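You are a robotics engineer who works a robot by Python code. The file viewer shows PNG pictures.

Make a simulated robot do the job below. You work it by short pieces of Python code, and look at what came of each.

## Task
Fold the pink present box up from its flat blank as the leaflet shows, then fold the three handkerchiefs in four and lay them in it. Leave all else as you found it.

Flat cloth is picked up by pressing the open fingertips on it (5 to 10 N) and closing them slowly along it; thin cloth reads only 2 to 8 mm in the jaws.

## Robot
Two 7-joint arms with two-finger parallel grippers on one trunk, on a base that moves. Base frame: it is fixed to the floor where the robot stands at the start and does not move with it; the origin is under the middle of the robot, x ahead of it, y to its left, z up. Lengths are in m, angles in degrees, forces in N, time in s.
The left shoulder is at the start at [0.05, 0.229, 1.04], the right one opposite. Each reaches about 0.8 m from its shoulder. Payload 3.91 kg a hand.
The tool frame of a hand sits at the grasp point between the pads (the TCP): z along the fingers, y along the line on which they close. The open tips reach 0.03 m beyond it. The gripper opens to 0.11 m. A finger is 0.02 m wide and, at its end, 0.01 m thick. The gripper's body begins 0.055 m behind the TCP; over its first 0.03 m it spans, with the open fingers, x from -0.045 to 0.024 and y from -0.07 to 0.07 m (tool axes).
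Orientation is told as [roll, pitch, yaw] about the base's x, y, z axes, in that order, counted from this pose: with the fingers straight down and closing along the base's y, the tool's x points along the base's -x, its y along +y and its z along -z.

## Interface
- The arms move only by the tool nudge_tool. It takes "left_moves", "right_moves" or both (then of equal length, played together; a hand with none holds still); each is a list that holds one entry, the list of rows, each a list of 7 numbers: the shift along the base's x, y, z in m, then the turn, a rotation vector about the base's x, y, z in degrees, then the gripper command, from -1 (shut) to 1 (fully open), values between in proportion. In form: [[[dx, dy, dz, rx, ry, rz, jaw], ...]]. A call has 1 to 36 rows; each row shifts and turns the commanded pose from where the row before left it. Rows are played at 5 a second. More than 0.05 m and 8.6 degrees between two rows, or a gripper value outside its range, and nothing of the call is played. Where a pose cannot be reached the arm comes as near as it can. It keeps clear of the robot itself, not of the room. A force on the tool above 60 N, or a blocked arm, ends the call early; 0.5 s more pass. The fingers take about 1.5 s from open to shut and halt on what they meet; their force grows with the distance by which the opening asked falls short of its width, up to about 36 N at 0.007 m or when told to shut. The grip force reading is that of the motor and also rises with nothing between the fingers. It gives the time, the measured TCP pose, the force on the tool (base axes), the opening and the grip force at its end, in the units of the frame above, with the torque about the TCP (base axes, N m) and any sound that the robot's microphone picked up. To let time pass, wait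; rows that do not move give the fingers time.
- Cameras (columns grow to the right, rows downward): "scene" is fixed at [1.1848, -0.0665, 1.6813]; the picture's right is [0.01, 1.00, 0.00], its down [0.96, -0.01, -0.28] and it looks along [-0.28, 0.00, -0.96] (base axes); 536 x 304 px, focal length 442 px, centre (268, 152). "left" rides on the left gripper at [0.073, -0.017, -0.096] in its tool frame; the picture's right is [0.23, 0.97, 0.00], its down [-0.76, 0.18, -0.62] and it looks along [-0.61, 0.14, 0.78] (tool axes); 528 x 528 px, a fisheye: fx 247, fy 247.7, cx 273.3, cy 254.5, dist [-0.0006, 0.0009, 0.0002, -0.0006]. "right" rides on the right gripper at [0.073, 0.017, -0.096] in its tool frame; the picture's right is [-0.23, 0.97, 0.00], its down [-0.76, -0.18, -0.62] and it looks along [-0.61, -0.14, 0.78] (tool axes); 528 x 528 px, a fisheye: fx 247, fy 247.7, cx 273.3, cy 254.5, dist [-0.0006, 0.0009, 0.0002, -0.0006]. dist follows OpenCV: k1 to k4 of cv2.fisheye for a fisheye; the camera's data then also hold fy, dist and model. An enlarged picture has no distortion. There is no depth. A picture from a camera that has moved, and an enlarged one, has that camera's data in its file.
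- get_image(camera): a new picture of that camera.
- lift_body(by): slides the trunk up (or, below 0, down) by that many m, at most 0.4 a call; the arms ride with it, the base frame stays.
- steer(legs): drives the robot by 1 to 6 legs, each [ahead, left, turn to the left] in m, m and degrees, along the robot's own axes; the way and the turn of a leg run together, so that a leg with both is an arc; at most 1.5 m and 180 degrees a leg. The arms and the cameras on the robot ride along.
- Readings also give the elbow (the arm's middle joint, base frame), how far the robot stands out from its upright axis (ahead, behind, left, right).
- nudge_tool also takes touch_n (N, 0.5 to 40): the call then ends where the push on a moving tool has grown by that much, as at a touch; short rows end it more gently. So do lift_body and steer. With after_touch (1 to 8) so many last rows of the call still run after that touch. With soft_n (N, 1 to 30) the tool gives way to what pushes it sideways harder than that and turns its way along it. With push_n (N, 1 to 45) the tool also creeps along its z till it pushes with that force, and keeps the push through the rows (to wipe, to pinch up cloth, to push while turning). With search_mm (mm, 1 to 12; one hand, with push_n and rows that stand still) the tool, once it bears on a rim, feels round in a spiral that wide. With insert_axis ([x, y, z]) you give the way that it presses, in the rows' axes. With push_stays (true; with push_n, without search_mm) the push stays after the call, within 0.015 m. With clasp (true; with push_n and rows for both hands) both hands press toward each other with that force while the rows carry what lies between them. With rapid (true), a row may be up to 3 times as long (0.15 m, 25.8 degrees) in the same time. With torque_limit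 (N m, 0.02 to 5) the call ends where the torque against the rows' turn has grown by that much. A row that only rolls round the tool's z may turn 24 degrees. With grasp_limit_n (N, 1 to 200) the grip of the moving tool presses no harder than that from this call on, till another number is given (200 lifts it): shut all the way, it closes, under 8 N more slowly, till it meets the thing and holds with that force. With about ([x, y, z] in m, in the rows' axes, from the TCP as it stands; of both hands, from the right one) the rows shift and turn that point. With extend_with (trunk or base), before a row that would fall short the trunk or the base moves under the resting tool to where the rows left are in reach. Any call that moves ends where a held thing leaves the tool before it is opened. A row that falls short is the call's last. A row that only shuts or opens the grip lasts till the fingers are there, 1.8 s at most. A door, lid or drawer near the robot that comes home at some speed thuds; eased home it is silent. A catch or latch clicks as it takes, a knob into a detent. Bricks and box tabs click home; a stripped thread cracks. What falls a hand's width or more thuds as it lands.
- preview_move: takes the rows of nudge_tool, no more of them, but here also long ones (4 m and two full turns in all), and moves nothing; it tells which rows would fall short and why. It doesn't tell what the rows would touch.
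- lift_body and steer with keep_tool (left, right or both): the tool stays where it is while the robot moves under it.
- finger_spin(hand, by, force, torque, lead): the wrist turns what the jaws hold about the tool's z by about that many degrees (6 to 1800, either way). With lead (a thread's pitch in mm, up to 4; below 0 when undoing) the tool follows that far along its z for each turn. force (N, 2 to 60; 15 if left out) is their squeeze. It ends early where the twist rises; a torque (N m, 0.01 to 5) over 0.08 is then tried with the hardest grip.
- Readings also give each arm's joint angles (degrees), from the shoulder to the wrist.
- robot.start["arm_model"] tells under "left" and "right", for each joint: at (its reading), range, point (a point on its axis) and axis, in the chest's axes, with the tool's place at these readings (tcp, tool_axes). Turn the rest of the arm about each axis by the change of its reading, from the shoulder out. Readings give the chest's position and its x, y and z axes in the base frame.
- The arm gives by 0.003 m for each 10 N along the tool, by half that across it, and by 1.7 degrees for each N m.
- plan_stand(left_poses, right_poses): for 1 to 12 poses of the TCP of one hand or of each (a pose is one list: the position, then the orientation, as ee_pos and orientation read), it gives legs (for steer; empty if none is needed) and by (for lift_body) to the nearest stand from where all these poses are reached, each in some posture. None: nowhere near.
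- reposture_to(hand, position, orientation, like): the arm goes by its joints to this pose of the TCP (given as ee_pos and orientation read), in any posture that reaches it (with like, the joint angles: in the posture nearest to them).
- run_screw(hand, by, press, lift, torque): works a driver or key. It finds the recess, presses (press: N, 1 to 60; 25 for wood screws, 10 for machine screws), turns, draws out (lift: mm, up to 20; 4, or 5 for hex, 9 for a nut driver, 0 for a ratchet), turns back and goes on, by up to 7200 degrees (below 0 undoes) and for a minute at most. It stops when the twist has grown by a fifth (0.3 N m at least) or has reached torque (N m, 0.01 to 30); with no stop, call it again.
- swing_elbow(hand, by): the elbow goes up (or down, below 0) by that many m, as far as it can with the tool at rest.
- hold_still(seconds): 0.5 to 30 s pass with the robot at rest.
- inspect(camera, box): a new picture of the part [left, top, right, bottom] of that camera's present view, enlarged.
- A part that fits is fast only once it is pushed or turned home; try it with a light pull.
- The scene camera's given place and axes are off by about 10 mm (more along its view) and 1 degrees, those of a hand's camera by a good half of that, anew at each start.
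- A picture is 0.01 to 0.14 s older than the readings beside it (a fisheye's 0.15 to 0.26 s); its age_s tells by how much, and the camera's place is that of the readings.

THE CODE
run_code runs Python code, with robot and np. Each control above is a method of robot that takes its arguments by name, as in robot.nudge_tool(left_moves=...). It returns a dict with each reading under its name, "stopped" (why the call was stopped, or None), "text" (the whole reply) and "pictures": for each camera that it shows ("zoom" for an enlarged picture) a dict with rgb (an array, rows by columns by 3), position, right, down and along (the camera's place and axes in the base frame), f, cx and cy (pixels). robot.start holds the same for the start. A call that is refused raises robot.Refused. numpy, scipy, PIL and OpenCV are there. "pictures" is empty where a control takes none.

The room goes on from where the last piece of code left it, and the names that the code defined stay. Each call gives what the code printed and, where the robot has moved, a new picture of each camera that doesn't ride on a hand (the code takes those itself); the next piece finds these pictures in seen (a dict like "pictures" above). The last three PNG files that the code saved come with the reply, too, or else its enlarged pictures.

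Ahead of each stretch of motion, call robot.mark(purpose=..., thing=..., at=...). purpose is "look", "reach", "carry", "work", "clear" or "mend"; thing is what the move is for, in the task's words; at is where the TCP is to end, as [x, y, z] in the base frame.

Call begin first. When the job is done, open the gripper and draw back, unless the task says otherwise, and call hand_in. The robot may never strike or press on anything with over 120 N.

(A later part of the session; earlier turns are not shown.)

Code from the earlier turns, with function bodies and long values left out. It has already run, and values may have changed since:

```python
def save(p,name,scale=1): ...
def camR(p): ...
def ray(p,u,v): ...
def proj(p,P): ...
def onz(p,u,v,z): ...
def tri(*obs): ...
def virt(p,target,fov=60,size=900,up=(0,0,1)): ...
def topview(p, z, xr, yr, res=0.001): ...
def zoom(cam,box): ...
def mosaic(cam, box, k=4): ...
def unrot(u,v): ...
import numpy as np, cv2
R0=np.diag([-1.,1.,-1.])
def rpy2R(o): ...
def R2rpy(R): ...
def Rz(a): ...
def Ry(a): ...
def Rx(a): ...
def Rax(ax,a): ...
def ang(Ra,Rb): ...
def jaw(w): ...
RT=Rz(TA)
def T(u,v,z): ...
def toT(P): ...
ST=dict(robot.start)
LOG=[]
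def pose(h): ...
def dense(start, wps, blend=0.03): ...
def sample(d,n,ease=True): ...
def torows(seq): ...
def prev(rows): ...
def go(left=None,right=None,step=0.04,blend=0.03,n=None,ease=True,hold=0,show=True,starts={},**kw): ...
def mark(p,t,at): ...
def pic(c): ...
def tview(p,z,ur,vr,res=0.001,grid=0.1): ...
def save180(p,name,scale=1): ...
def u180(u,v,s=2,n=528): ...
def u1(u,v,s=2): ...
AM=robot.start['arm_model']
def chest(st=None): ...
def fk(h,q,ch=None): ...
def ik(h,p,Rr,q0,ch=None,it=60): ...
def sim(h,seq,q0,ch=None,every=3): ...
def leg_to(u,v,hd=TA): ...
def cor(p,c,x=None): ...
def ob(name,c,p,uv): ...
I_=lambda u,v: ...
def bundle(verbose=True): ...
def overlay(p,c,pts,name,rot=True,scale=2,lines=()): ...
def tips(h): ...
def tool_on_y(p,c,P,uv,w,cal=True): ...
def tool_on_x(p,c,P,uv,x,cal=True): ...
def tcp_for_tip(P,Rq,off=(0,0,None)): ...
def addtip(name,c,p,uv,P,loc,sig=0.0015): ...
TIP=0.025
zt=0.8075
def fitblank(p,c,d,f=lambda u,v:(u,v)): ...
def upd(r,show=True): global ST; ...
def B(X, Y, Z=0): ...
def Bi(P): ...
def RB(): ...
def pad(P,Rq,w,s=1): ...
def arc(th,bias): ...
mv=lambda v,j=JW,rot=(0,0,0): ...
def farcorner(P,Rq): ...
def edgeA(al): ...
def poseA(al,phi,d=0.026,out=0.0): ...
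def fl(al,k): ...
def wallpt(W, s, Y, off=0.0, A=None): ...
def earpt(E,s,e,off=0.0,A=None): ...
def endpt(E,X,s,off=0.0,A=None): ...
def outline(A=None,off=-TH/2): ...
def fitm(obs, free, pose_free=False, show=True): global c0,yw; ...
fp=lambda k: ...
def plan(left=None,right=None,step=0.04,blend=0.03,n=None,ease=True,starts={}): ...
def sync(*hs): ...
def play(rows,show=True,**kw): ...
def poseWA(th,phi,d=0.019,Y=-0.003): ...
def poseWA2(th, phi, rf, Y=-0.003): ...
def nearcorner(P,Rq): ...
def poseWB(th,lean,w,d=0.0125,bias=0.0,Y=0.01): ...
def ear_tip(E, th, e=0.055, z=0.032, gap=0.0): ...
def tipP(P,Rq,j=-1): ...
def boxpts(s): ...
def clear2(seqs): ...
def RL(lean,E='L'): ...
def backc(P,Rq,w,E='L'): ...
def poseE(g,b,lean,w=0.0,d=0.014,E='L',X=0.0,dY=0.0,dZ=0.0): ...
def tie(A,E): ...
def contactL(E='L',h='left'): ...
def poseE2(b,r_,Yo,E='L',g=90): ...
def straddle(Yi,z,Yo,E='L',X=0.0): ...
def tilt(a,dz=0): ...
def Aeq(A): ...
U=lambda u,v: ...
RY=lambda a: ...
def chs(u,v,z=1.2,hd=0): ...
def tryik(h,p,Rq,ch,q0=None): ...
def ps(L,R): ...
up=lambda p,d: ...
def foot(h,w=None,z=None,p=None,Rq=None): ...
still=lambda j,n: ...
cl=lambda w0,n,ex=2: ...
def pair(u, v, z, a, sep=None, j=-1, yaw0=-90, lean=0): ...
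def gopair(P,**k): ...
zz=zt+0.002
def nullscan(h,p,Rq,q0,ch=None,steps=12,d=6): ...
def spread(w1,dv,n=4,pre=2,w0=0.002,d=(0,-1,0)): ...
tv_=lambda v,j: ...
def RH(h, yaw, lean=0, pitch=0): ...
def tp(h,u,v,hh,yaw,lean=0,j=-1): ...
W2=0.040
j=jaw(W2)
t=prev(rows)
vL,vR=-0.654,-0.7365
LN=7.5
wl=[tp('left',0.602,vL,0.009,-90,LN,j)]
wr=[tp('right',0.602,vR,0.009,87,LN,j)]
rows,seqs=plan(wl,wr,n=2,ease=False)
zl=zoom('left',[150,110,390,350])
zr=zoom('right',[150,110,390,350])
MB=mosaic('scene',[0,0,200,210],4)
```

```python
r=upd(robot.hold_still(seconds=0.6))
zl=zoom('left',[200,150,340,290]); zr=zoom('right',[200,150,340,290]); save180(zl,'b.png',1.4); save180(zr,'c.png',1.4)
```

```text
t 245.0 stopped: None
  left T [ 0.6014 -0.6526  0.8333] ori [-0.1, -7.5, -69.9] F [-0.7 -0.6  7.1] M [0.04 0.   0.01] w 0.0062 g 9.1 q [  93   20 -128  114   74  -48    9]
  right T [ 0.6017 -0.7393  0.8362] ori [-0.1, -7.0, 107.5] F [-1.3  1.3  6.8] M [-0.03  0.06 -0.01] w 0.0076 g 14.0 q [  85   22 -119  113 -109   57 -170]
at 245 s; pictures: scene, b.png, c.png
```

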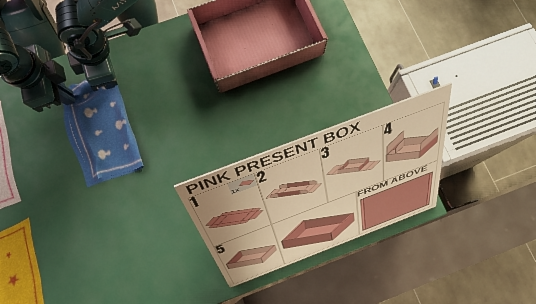

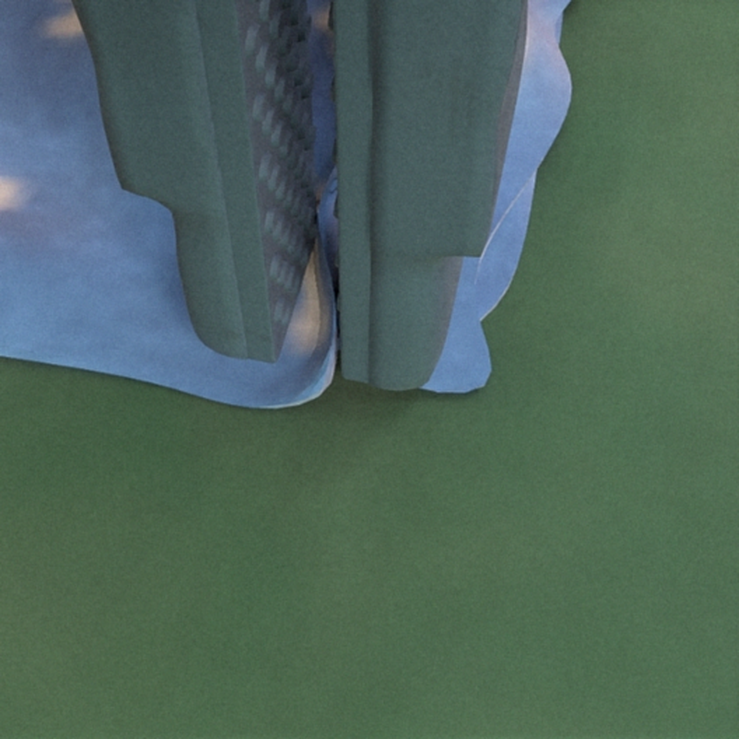

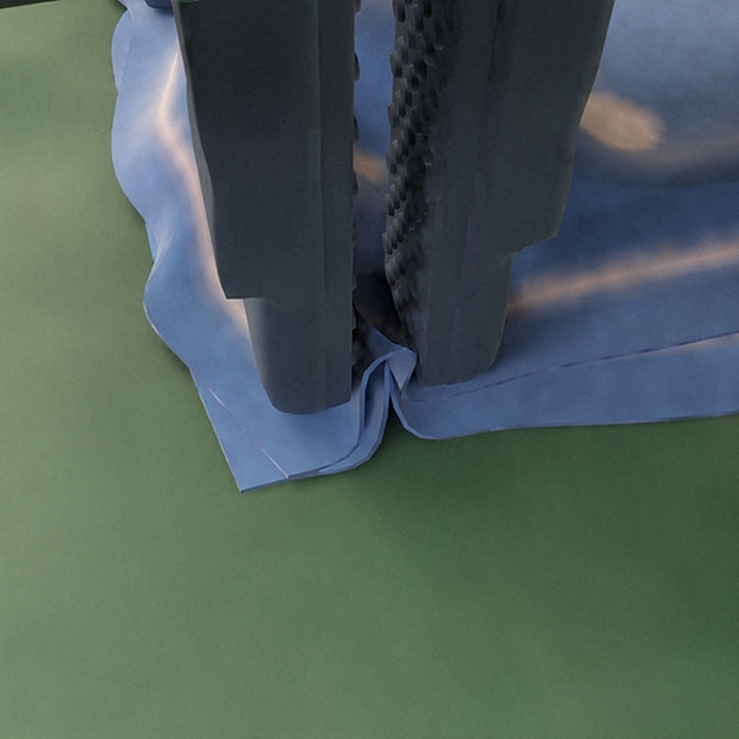

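```python
print(LOG[-2]['text']); print(cl(W2,8,1)); print(LOG[-3]['text'][-600:])
```

```text
time_s: 244.4
left_ee_pos: [0.7904, -0.4034, 0.8333]
left_orientation: [-0.1, -7.5, -69.9]
left_wrist_force: [-0.3, -0.8, 7.2]
left_mean force: [-0.23, -0.7, 7.04]
left_moment: [0.05, 0.04, 0.01]
left_width: 0.0062
left_grip_force: 8.7
left_joint angles: [92.6, 19.8, -128.1, 114.4, 73.9, -48.0, 8.9]
left_elbow: [0.7139, -0.145, 1.196]
right_ee_pos: [0.8208, -0.4846, 0.8362]
right_orientation: [-0.1, -7.0, 107.5]
right_wrist_force: [-1.6, 0.7, 6.9]
right_mean force: [-1.32, 0.63, 6.8]
right_moment: [-0.04, 0.07, -0.01]
right_width: 0.0076
right_grip_force: 13.8
right_joint angles: [85.3, 21.6, -119.0, 113.4, -109.1, 57.2, -169.5]
right_elbow: [0.9331, -0.753, 1.1609]
left joints allow a turn about the tool's z of: [190.0, -220.0]
right joints allow a turn about the tool's z of: [360.0, -10.0]
trunk travel left (down, up): [-0.414, 0.089]
robot x, y, heading: [0.5003, -0.5659, 20.3]
stands out: [0.4, 0.3, 0.39, 0.4]
chest position: [0.4977, -0.5649, 1.1949]
chest axes: [[0.9383, 0.3458, 0.0009], [-0.3458, 0.9383, -0.0001], [-0.0009, -0.0003, 1.0]]
stops so far: 1, the hardest at 60 N
[[0, 0, 0, 0, 0, 0, -0.36363636363636354], [0, 0, 0, 0, 0, 0, -0.4545454545454546], [0, 0, 0, 0, 0, 0, -0.5454545454545454], [0, 0, 0, 0, 0, 0, -0.6363636363636364], [0, 0, 0, 0, 0, 0, -0.7272727272727273], [0, 0, 0, 0, 0, 0, -0.8181818181818181], [0, 0, 0, 0, 0, 0, -0.9090909090909092], [0, 0, 0, 0, 0, 0, -1.0], [0, 0, 0, 0, 0, 0, -1.0]]
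ight_moment: [-0.09, 0.07, 0.01]
right_width: 0.04
right_grip_force: 0.2
right_joint angles: [85.2, 21.9, -119.0, 113.5, -109.4, 57.1, -169.2]
right_elbow: [0.933, -0.7539, 1.1611]
left joints allow a turn about the tool's z of: [190.0, -220.0]
right joints allow a turn about the tool's z of: [360.0, -10.0]
trunk travel left (down, up): [-0.414, 0.089]
robot x, y, heading: [0.5003, -0.5659, 20.3]
stands out: [0.4, 0.3, 0.39, 0.4]
chest position: [0.4977, -0.5649, 1.1952]
chest axes: [[0.9383, 0.3458, 0.0009], [-0.3458, 0.9383, 0.0], [-0.0008, -0.0003, 1.0]]
stops so far: 1, the hardest at 60 N
at 245 s; pictures: none, as the robot has not moved
```

```python
def q7at(h,u,v,hh,lean,ch,yaw=None):
    yaw=(87 if h=='right' else -90) if yaw is None else yaw
    sv=AM[h]['range'][6]; AM[h]['range'][6]=[-260,260]
    p,Rq,_=tp(h,u,v,hh,yaw,lean); q,e=ik(h,p,Rq,ST[h+'_joint angles'],ch,it=200); AM[h]['range'][6]=sv
    return q.round(0),round(e,4)
for vb in(-0.50,-0.53,-0.56):
    ch=chs(0.272,vb,1.195); print(vb)
    for nm,u,v,hh,ln in(('top',0.565,-0.575,0.22,10),('rev',0.725,-0.575,0.07,12),('fin',0.60,-0.575,0.005,8),('box far',0.665,-0.365,0.10,8),('box fin',0.585,-0.365,0.008,8)):
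        print('  ',nm,'R',*q7at('right',u,v,hh,ln,ch),'L',*q7at('left',u,v+0.083,hh,ln,ch))
```

```text
-0.5
   top R [ 111.   39. -101.  134.  -77.   71. -174.] 0.0 L [ 117.   23. -105.  127.  107.  -62.    8.] 0.0
   rev R [  92.   30. -113.   98.  -86.   57. -202.] 0.0 L [  96.   17. -118.   92.  101.  -52.  -20.] 0.0
   fin R [  87.   30. -121.  118. -110.   55. -173.] 0.0 L [  91.   14. -125.  111.   75.  -49.   12.] 0.0
   box far R [  90.   -5. -104.   83.  -87.   68. -180.] 0.0 L [ 113.   52. -133.  117.   97.  -55.  -33.] 0.0
   box fin R [  80.   -7. -111.   91. -103.   63. -165.] 0.0 L [ 102.   53. -143.  126.   70.  -44.  -14.] 0.0
-0.53
   top R [ 110.   33.  -99.  131.  -77.   71. -170.] 0.0 L [ 119.   29. -108.  131.  107.  -62.    5.] 0.0
   rev R [  91.   26. -111.   96.  -86.   58. -199.] 0.0 L [  97.   22. -120.   95.  100.  -52.  -23.] 0.0
   fin R [  86.   25. -120.  115. -110.   56. -170.] 0.0 L [  93.   19. -127.  115.   74.  -48.   10.] 0.0
   box far R [  89.  -10. -103.   76.  -87.   69. -181.] 0.0 L [ 115.   57. -135.  117.   97.  -56.  -39.] 0.0
   box fin R [  78.  -12. -110.   84. -102.   63. -167.] 0.0 L [ 103.   60. -144.  125.   72.  -45.  -22.] 0.0
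-0.56
   top R [ 108.   26.  -97.  128.  -78.   71. -167.] 0.0 L [ 121.   35. -111.  134.  108.  -62.    1.] 0.0
   rev R [  90.   21. -110.   93.  -86.   59. -197.] 0.0 L [  99.   26. -121.   97.  101.  -51.  -26.] 0.0
   fin R [  85.   19. -118.  112. -108.   57. -168.] 0.0 L [  94.   24. -130.  117.   72.  -47.    8.] 0.0
   box far R [  88.  -16. -102.   68.  -87.   71. -183.] 0.0 L [ 116.   62. -137.  115.   98.  -58.  -45.] 0.0
   box fin R [  77.  -17. -109.   77. -100.   64. -169.] 0.0 L [ 105.   66. -145.  124.   75.  -46.  -31.] 0.0
at 245 s; pictures: none, as the robot has not moved
```

```python
sync()
def tipT(h): p,Rq=pose(h); return toT(p+TIP*Rq[:,2])-np.array([0,0,zt])
print(tipT('left'),tipT('right'))
S2=0.0805
def duo(u,v,hh,lean=8,yr=87,sep=None,jl=-1,jr=-1,du=0.0,yl=-90):
    sep=S2 if sep is None else sep
    return tp('left',u+du/2,v+sep/2,hh,yl,lean,jl),tp('right',u-du/2,v-sep/2,hh,yr,lean,jr)
P=[duo(0.600,-0.696,0.025,8,86),duo(0.593,-0.696,0.07,8.5,85)]
rows,seqs=gopair(P,step=0.02); print(len(rows['left']),clear2(seqs).round(3),prev(rows))
mark('work','blue handkerchief: second fold',P[-1][1][0])
r=play(rows); sync()
zl=zoom('left',[150,110,390,350]); zr=zoom('right',[150,110,390,350]); save180(zl,'b.png',1.6); save180(zr,'c.png',1.6)
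MB=mosaic('scene',[0,0,200,210],4); save(MB,'a.png')
```

```text
[ 0.6013 -0.6558  0.001 ] [ 0.6019 -0.7362  0.0039]
6 [0.011 0.011 0.012 0.013 0.013 0.014 0.014] every row is in reach
t 246.6 stopped: None
  left T [ 0.5929 -0.6511  0.8995] ori [0.0, -8.5, -69.9] F [ 0.  -0.2 -0.2] M [ 0.02 -0.01  0.02] w 0.0018 g 35.6 q [ 100   24 -123  123   81  -52    8]
  right T [ 0.5937 -0.7409  0.8984] ori [0.9, -8.4, 105.1] F [-0.1 -0.1  0.5] M [ 0.01 -0.01  0.  ] w 0.0074 g 12.7 q [  92   26 -114  121 -102   61 -167]
  cmd-meas mm {'left': [0.1, -0.9, 2.7], 'right': [-0.7, 1.0, 3.8]}
at 247 s; pictures: scene, b.png, c.png, a.png
```

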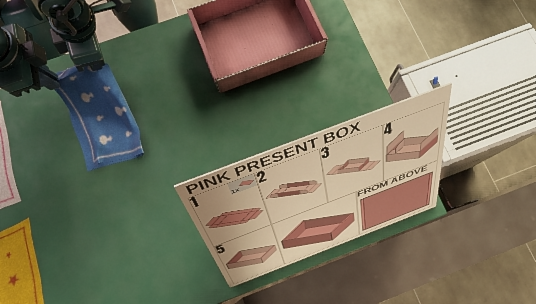

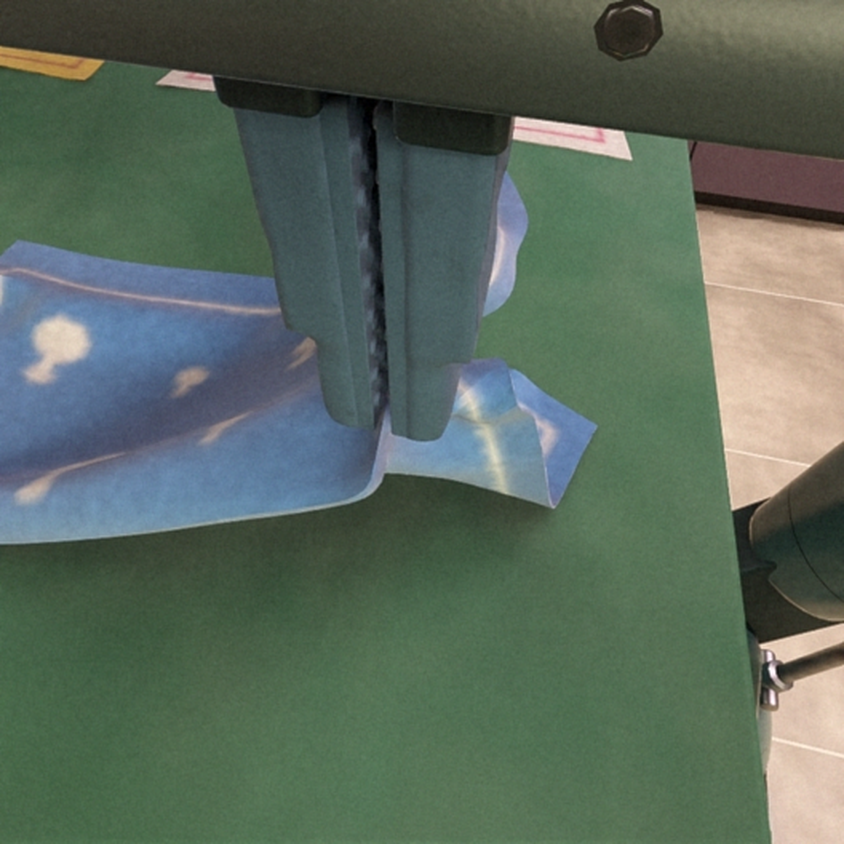

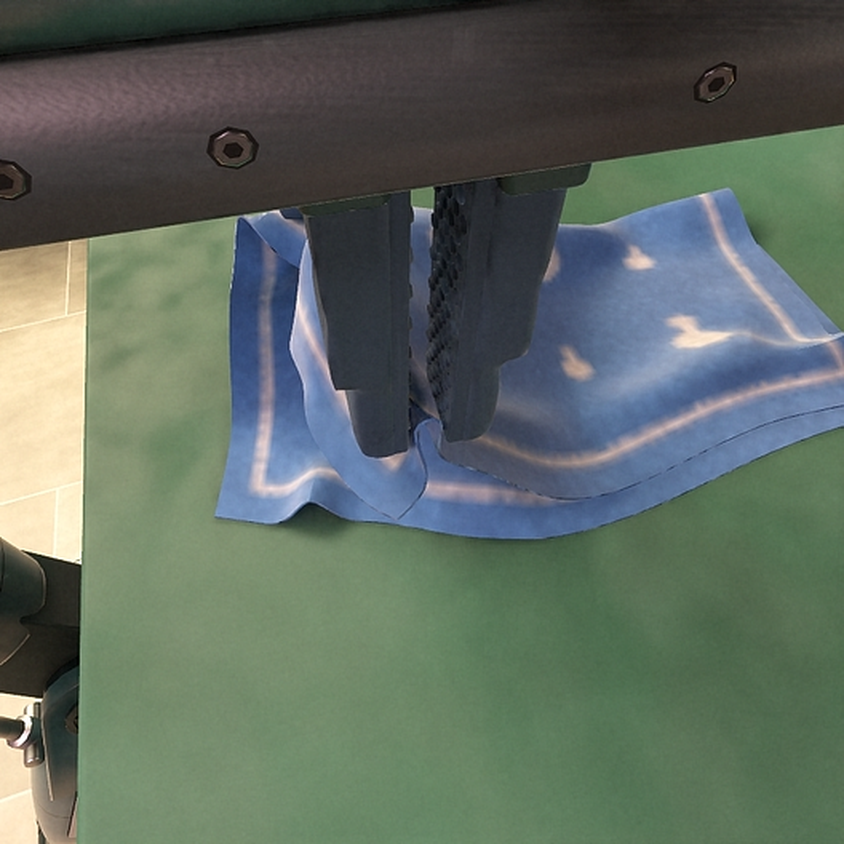

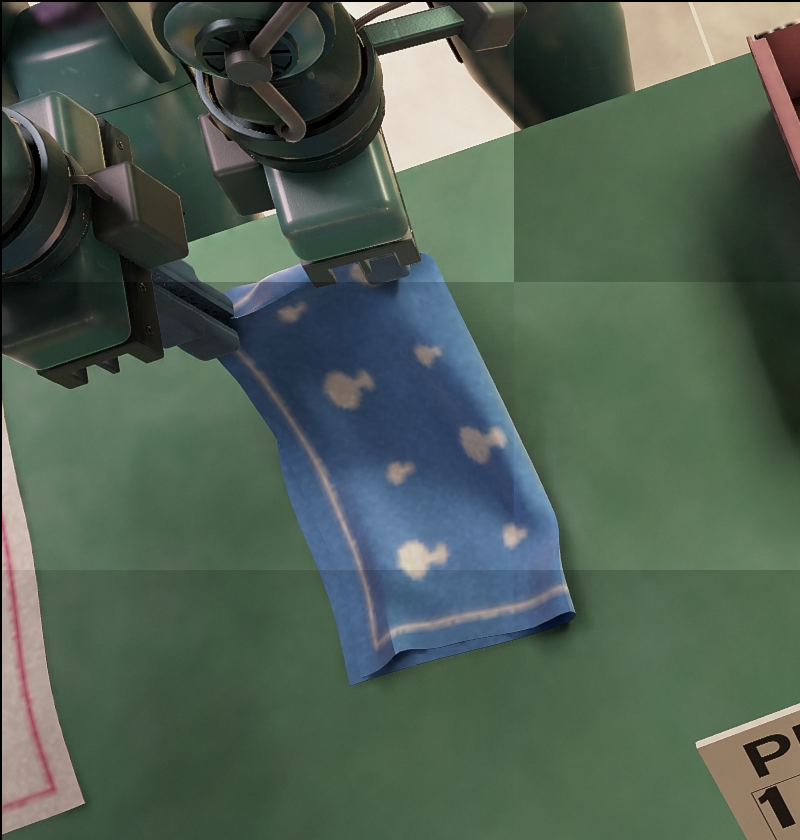

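```python
qL,qR=cor(zl,'left'),cor(zr,'right')
for a in((215,517),(228,350),(540,540),(844,428)): print('R',toT(onz(qR,*U(*a),zz)).round(4))
for a in((597,426),(553,509),(18,241)): print('L',toT(onz(qL,*U(*a),zz)).round(4))
for a in((349,685),(575,615)): print('S',toT(onz(cor(MB,'scene'),*a,zz)).round(4))
print(tipT('left'),tipT('right'))
pl=pic('left'); pr=pic('right'); save180(pl,'b.png',2); save180(pr,'c.png',2)
```

```text
R [ 0.5387 -0.7059  0.8095]
R [ 0.552  -0.6369  0.8095]
R [ 0.6263 -0.7451  0.8095]
R [ 0.7344 -0.7425  0.8095]
L [ 0.5414 -0.7096  0.8095]
L [ 0.5526 -0.6768  0.8095]
L [ 0.7694 -0.7465  0.8095]
S [ 0.7664 -0.7411  0.8095]
S [ 0.7722 -0.6256  0.8095]
[ 0.5929 -0.6548  0.0673] [ 0.5937 -0.7372  0.0662]
at 247 s; pictures: b.png, c.png
```

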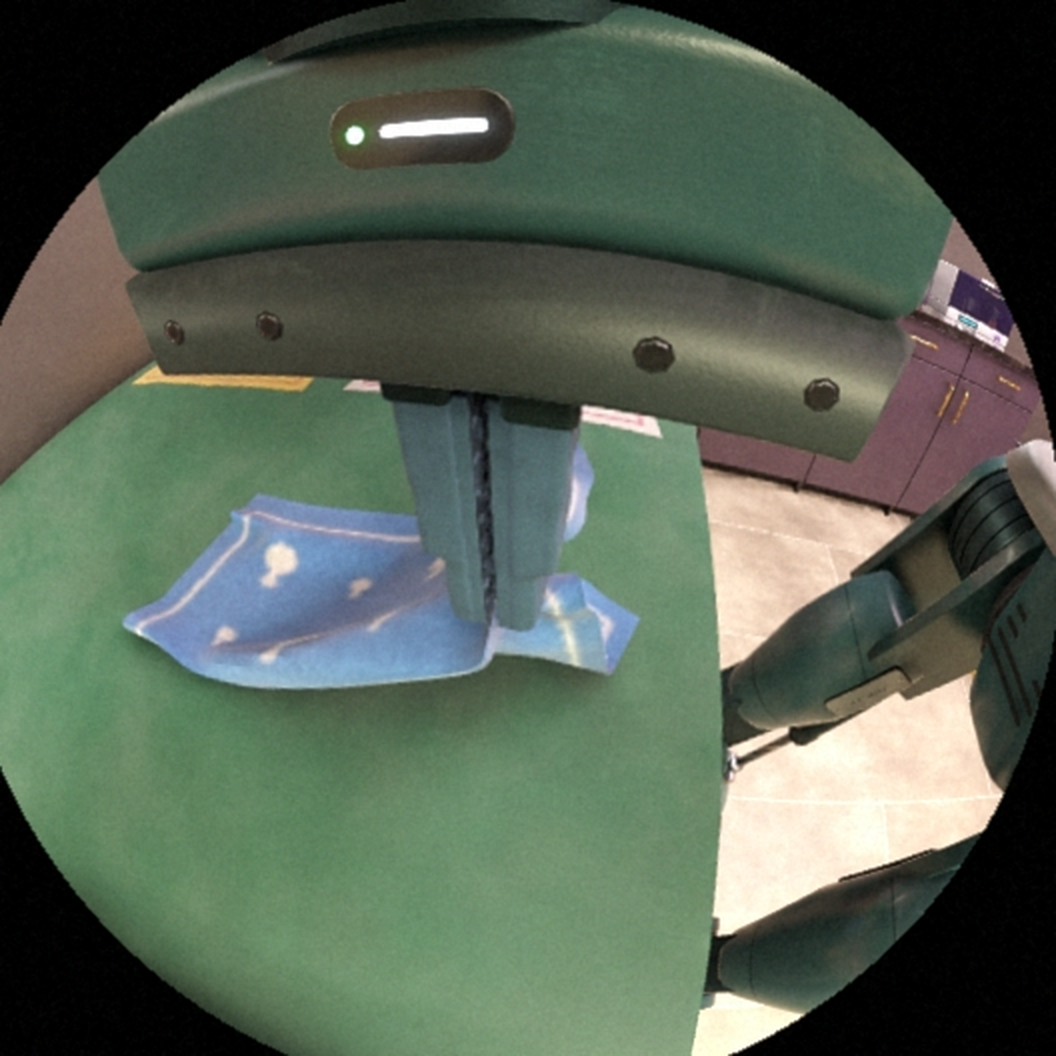

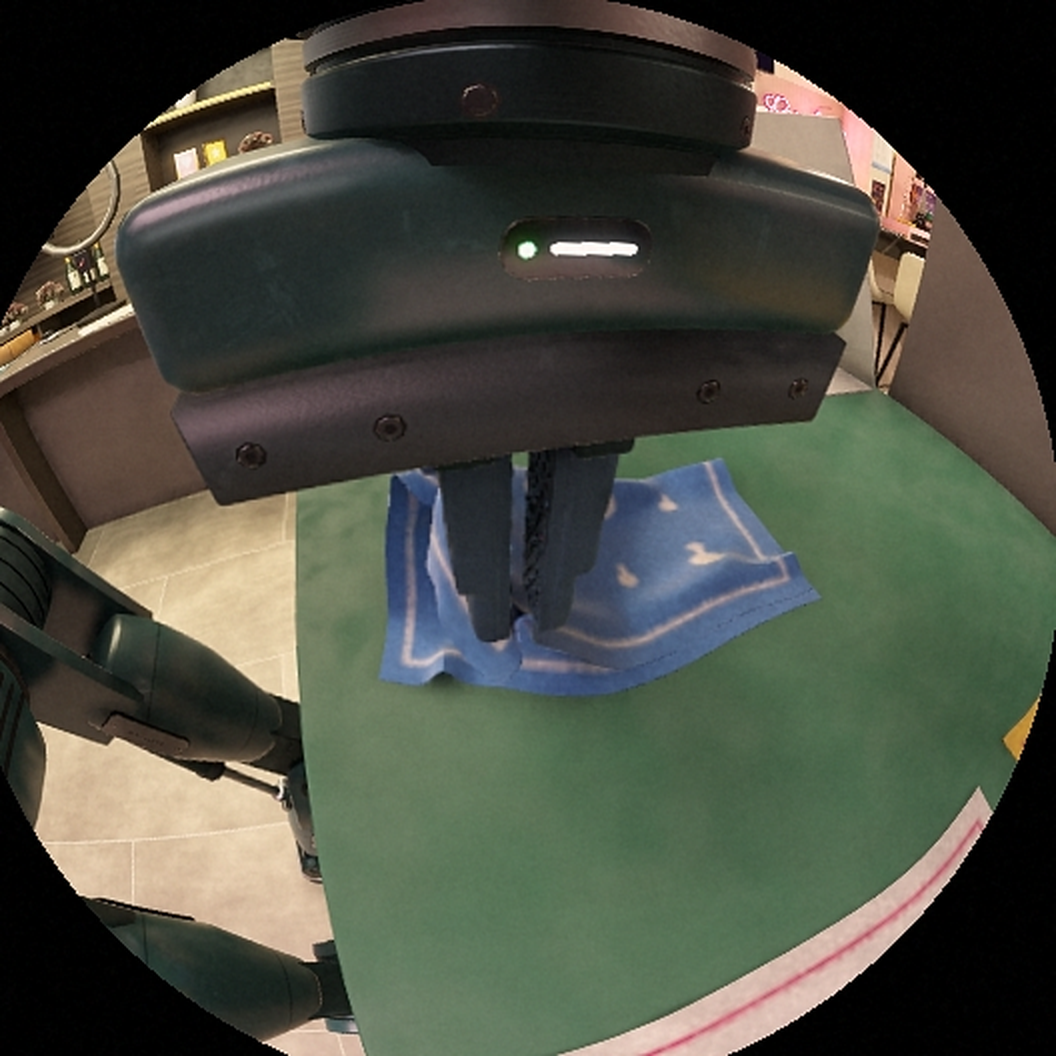

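```python
def duo2(u,v,hh,a=0,lean=8,sep=None,jl=-1,jr=-1,yr=None,hr=None):
    # pair side by side, turned by a about the vertical; yr = right hand's yaw relative to the pair
    sep=S2 if sep is None else sep; out=[]
    for h,sg,yaw,j in(('left',1,-90,jl),('right',-1,87 if yr is None else yr,jr)):
        Rq=RT@Rz(a)@Rx(-sg*lean)@Rz(yaw)@R0; d=Rz(a)@np.array([0,sg*sep/2,0])
        out.append((T(u+d[0],v+d[1],zt+(hh if (hr is None or h=='left') else hr))-TIP*Rq[:,2],Rq,j))
    return tuple(out)
P=[duo2(0.588,-0.675,0.052,-5,8.5,0.082,yr=87),duo2(0.580,-0.652,0.028,-10,8,0.082,yr=89),duo2(0.574,-0.640,0.012,-13,8,0.082,yr=90,hr=0.014)]
rows,seqs=gopair(P,step=0.016); print(len(rows['left']),clear2(seqs).round(3),prev(rows))
mark('mend','blue handkerchief: lay the layers together again',P[-1][1][0])
r=play(rows)
zl=zoom('left',[150,110,390,350]); zr=zoom('right',[150,110,390,350]); save180(zl,'b.png',1.6); save180(zr,'c.png',1.6)
MB=mosaic('scene',[30,0,230,210],4); save(MB,'a.png')
```

```text
8 [0.016 0.016 0.015 0.015 0.015 0.015 0.015 0.015 0.015] every row is in reach
t 248.7 stopped: None
  left T [ 0.5843 -0.5968  0.8441] ori [0.1, -8.0, -82.6] F [ 0.1 -0.4  0.1] M [0.03 0.02 0.03] w 0.0018 g 35.9 q [  92   34 -127  123   72  -52  -10]
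  right T [ 0.5641 -0.6828  0.8462] ori [0.1, -8.2, 97.3] F [0.1 0.1 0.3] M [-0.02  0.03  0.01] w 0.0074 g 12.9 q [  83   12 -115  115 -113   62 -147]
  cmd-meas mm {'left': [-0.3, 0.1, 0.2], 'right': [-0.1, -0.5, 0.1]}
at 249 s; pictures: scene, b.png, c.png, a.png
```

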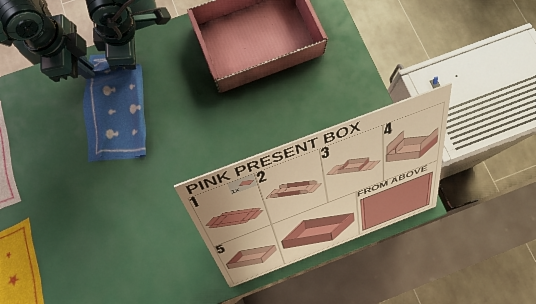

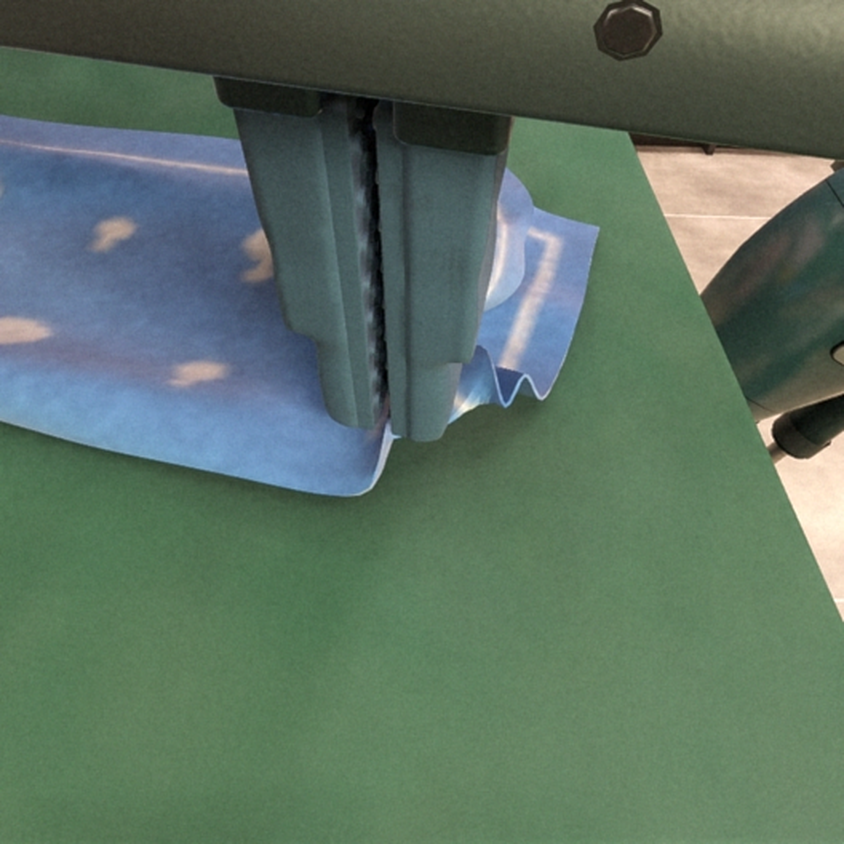

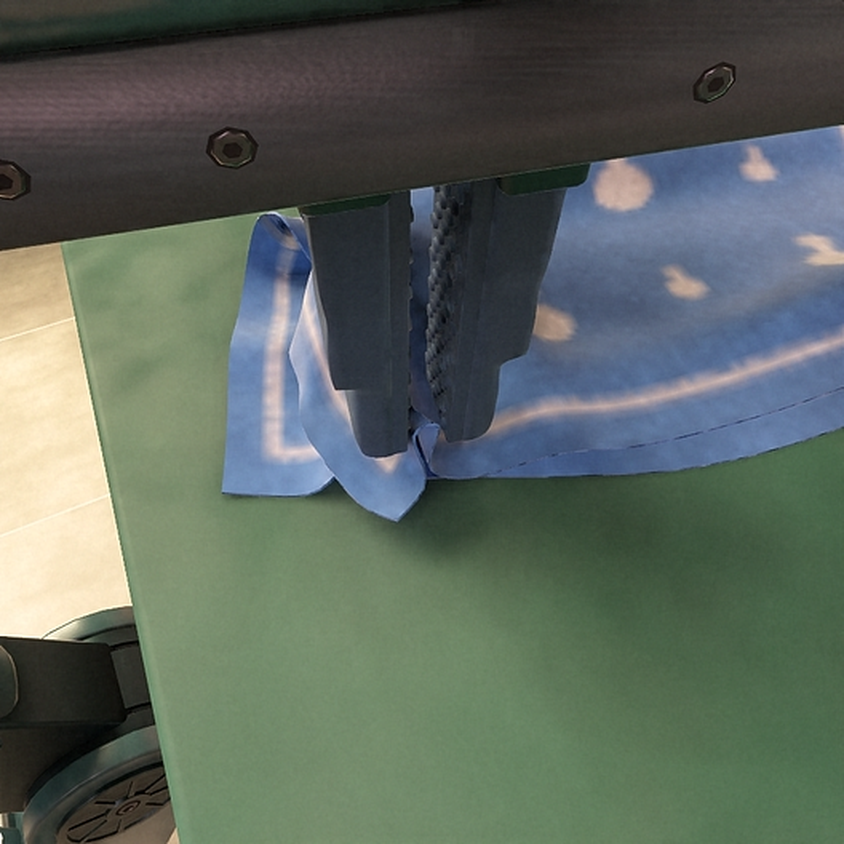

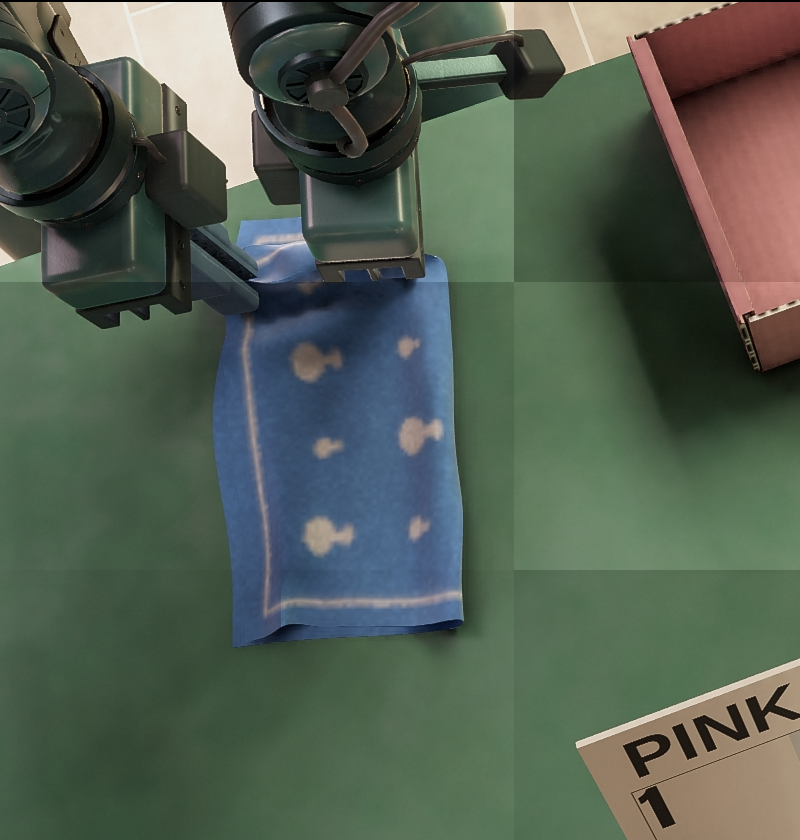

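```python
a=-13; ax=Rz(a)@np.array([1,0,0.])
r=play({'left':[tv_(ax*0.002+[0,0,-0.004],-1),tv_(ax*0.002+[0,0,-0.004],-1)],'right':[tv_(ax*0.004+[0,0,-0.004],-1),tv_(ax*0.004+[0,0,-0.004],-1)]},show=False)
r=play({'left':still(-1,4),'right':still(-1,4)},push_n=3)
zl=zoom('left',[150,110,390,350]); zr=zoom('right',[150,110,390,350]); save180(zl,'b.png',1.6); save180(zr,'c.png',1.6)
```

```text
t 250.8 stopped: None
  left T [ 0.5888 -0.598   0.8342] ori [0.1, -8.0, -82.5] F [ 0.  -0.5  2.1] M [ 0.06 -0.    0.03] w 0.0018 g 36.5 q [  91   33 -127  121   72  -51  -10]
  right T [ 0.5718 -0.685   0.8363] ori [0.1, -8.2, 97.3] F [-0.1  0.1  2.7] M [-0.02 -0.    0.01] w 0.0074 g 13.2 q [  82   13 -116  113 -113   61 -149]
  cmd-meas mm {'left': [0.0, 0.0, 0.0], 'right': [0.0, 0.0, 0.0]}
at 251 s; pictures: scene, b.png, c.png
```

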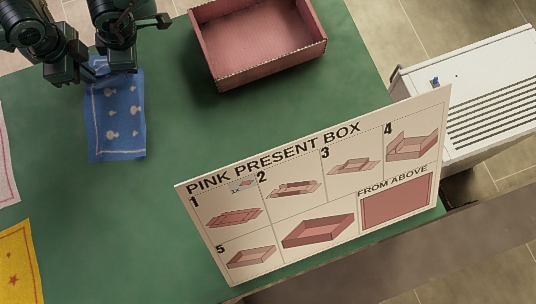

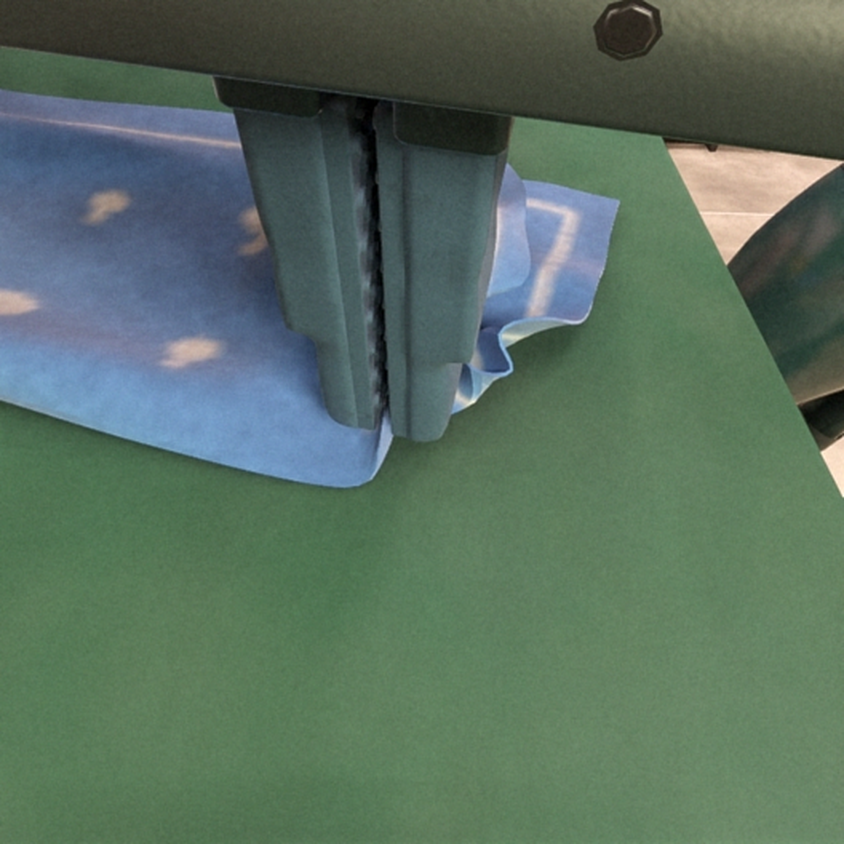

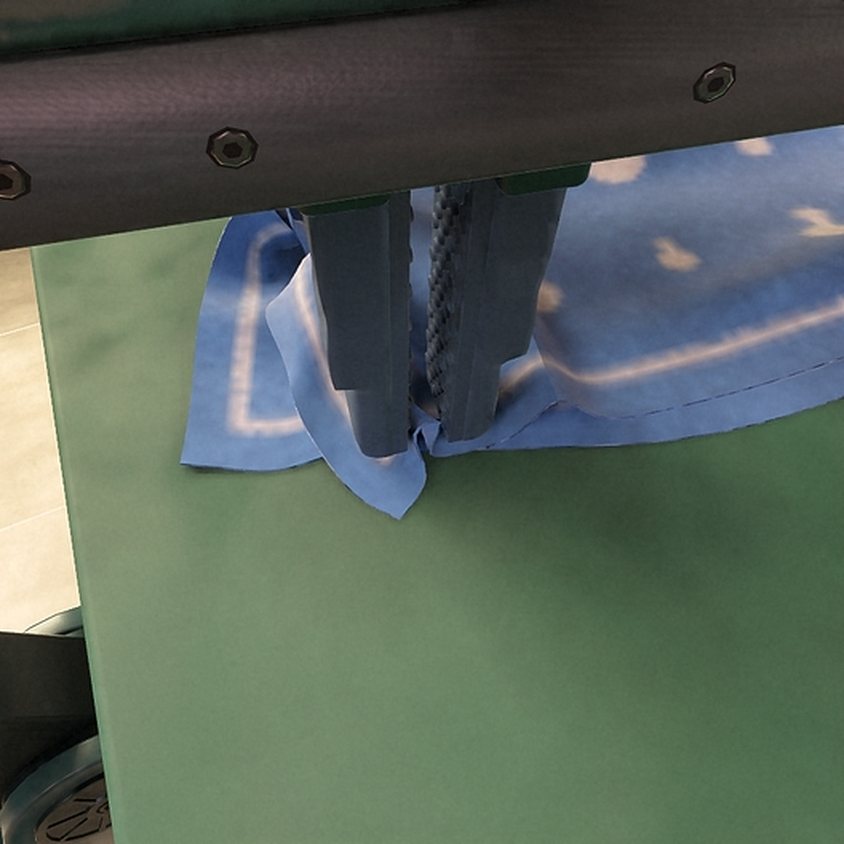

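```python
lat=Rz(a)@np.array([0,1,0.])
n=5
rl=[tv_((-ax*0.016+lat*0.005)/n+[0,0,-0.0006*(i==0)],jaw(0.002+0.026*(i+1)/n)) for i in range(n)]
rr=[tv_((-ax*0.018+lat*0.002)/n+[0,0,-0.0004*(i==0)],jaw(0.0074+0.027*(i+1)/n)) for i in range(n)]
r=play({'left':rl,'right':rr})
zl=zoom('left',[150,110,390,350]); zr=zoom('right',[150,110,390,350]); save180(zl,'b.png',1.6); save180(zr,'c.png',1.6)
MB=mosaic('scene',[30,0,230,210],4); save(MB,'a.png')
```

```text
t 252.2 stopped: None
  left T [ 0.574  -0.5898  0.8333] ori [0.1, -8.0, -82.5] F [ 0.  -0.2  0.4] M [0.03 0.01 0.  ] w 0.0276 g 0.1 q [  89   36 -126  124   68  -53   -9]
  right T [ 0.555  -0.679   0.8362] ori [-0.1, -8.2, 97.3] F [ 0.6 -0.2  2.9] M [-0.04 -0.    0.  ] w 0.034 g 0.0 q [  82   11 -116  115 -115   62 -145]
  cmd-meas mm {'left': [0.3, 0.2, 0.3], 'right': [-0.3, 0.0, -0.3]}
at 252 s; pictures: scene, b.png, c.png, a.png
```

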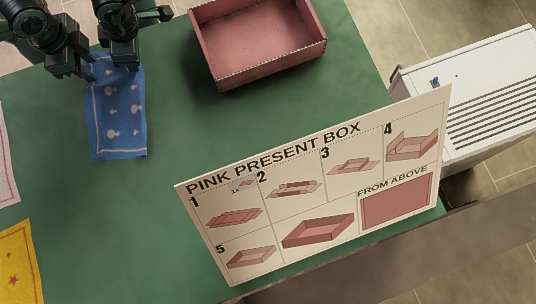

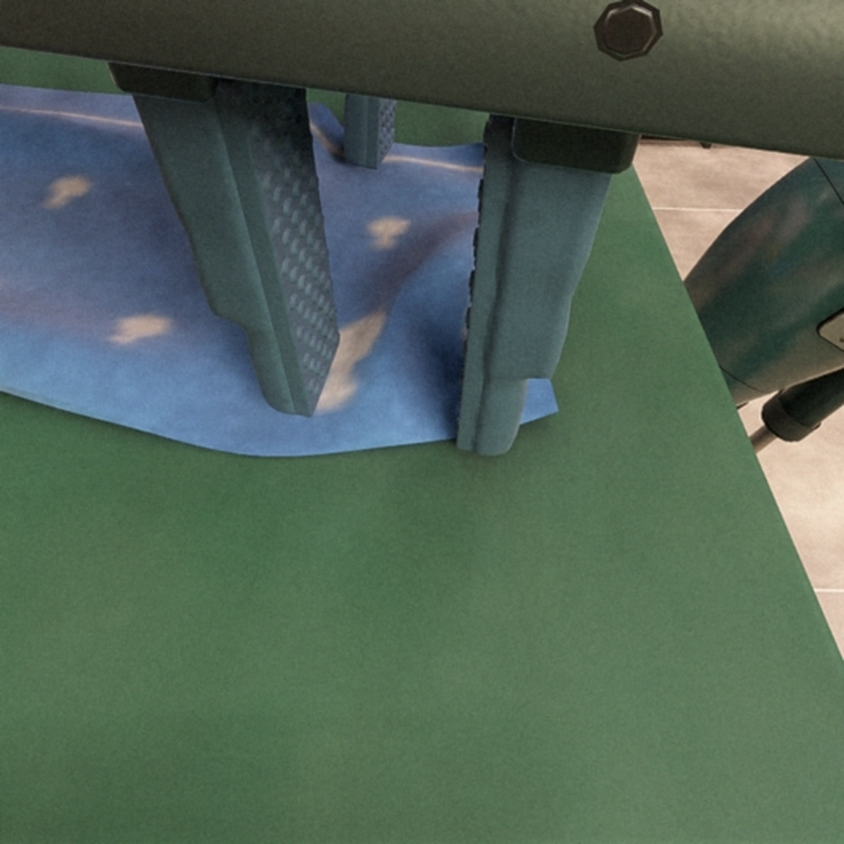

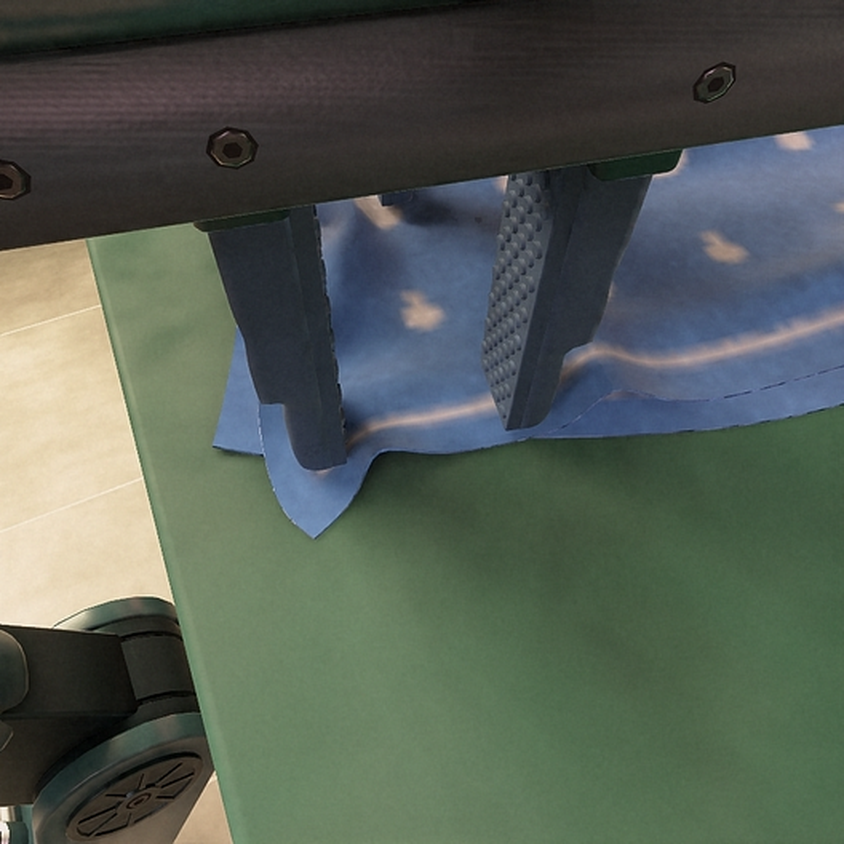

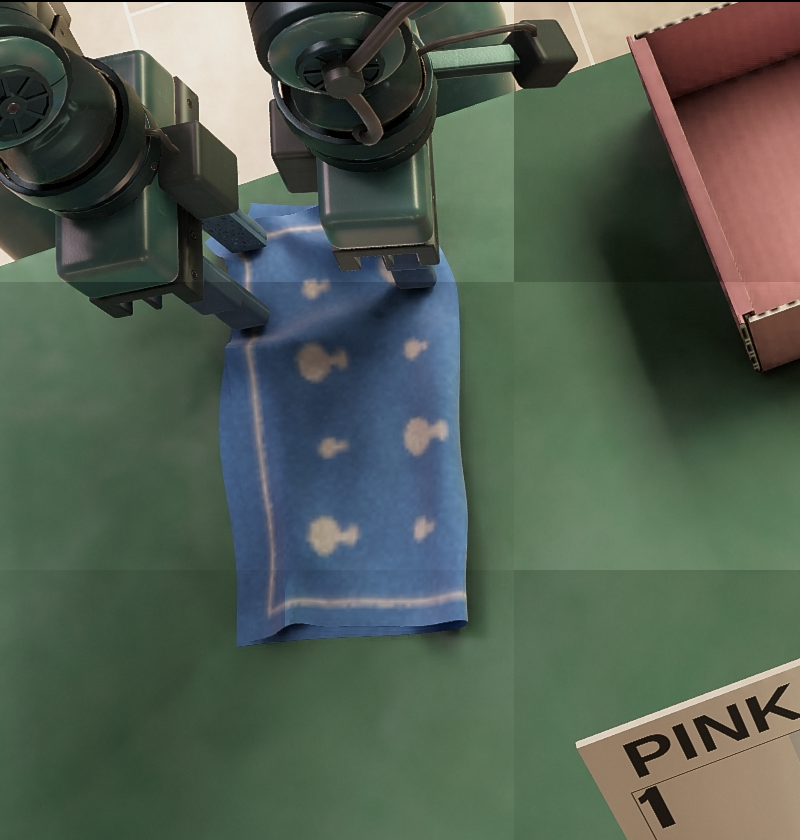

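```python
sync(); W2=0.052; j=jaw(W2)
tl,tr=tipT('left'),tipT('right'); c=(tl+tr)/2; print(tl,tr,c)
P=[duo2(c[0],c[1],0.014,-14,8,0.084,jaw(0.034),jaw(0.038),yr=90),duo2(c[0]+0.012,c[1]-0.003,0.028,-17,8,0.082,j,j,yr=90)]
rows,seqs=gopair(P,n=4,ease=False); print(clear2(seqs).round(3),prev(rows))
r=play(rows); sync()
zl=zoom('left',[150,110,390,350]); zr=zoom('right',[150,110,390,350])
overlay(zl,'left',[],'b.png',scale=1.6,lines=foot('left',z=zt+0.003)); overlay(zr,'right',[],'c.png',scale=1.6,lines=foot('right',z=zt+0.003))
MB=mosaic('scene',[30,0,230,210],4); save(MB,'a.png')
```

```text
[ 0.5733 -0.5932  0.001 ] [ 0.5558 -0.6756  0.004 ] [ 0.5646 -0.6344  0.0025]
[0.018 0.017 0.017 0.016 0.015] every row is in reach
t 253.9 stopped: None
  left T [ 0.5887 -0.5942  0.8597] ori [-0.1, -8.0, -86.6] F [ 0.2 -0.2 -0.1] M [0.02 0.03 0.  ] w 0.0517 g 0.1 q [  92   35 -125  123   75  -54  -17]
  right T [ 0.5637 -0.6796  0.859 ] ori [-0.1, -8.1, 93.4] F [-0.3  0.  -0.2] M [ 0.01 -0.03 -0.01] w 0.052 g 0.0 q [  83   12 -114  116 -113   64 -143]
  cmd-meas mm {'left': [0.9, -0.6, 0.6], 'right': [-0.2, -0.3, 1.3]}
at 254 s; pictures: scene, b.png, c.png, a.png
```

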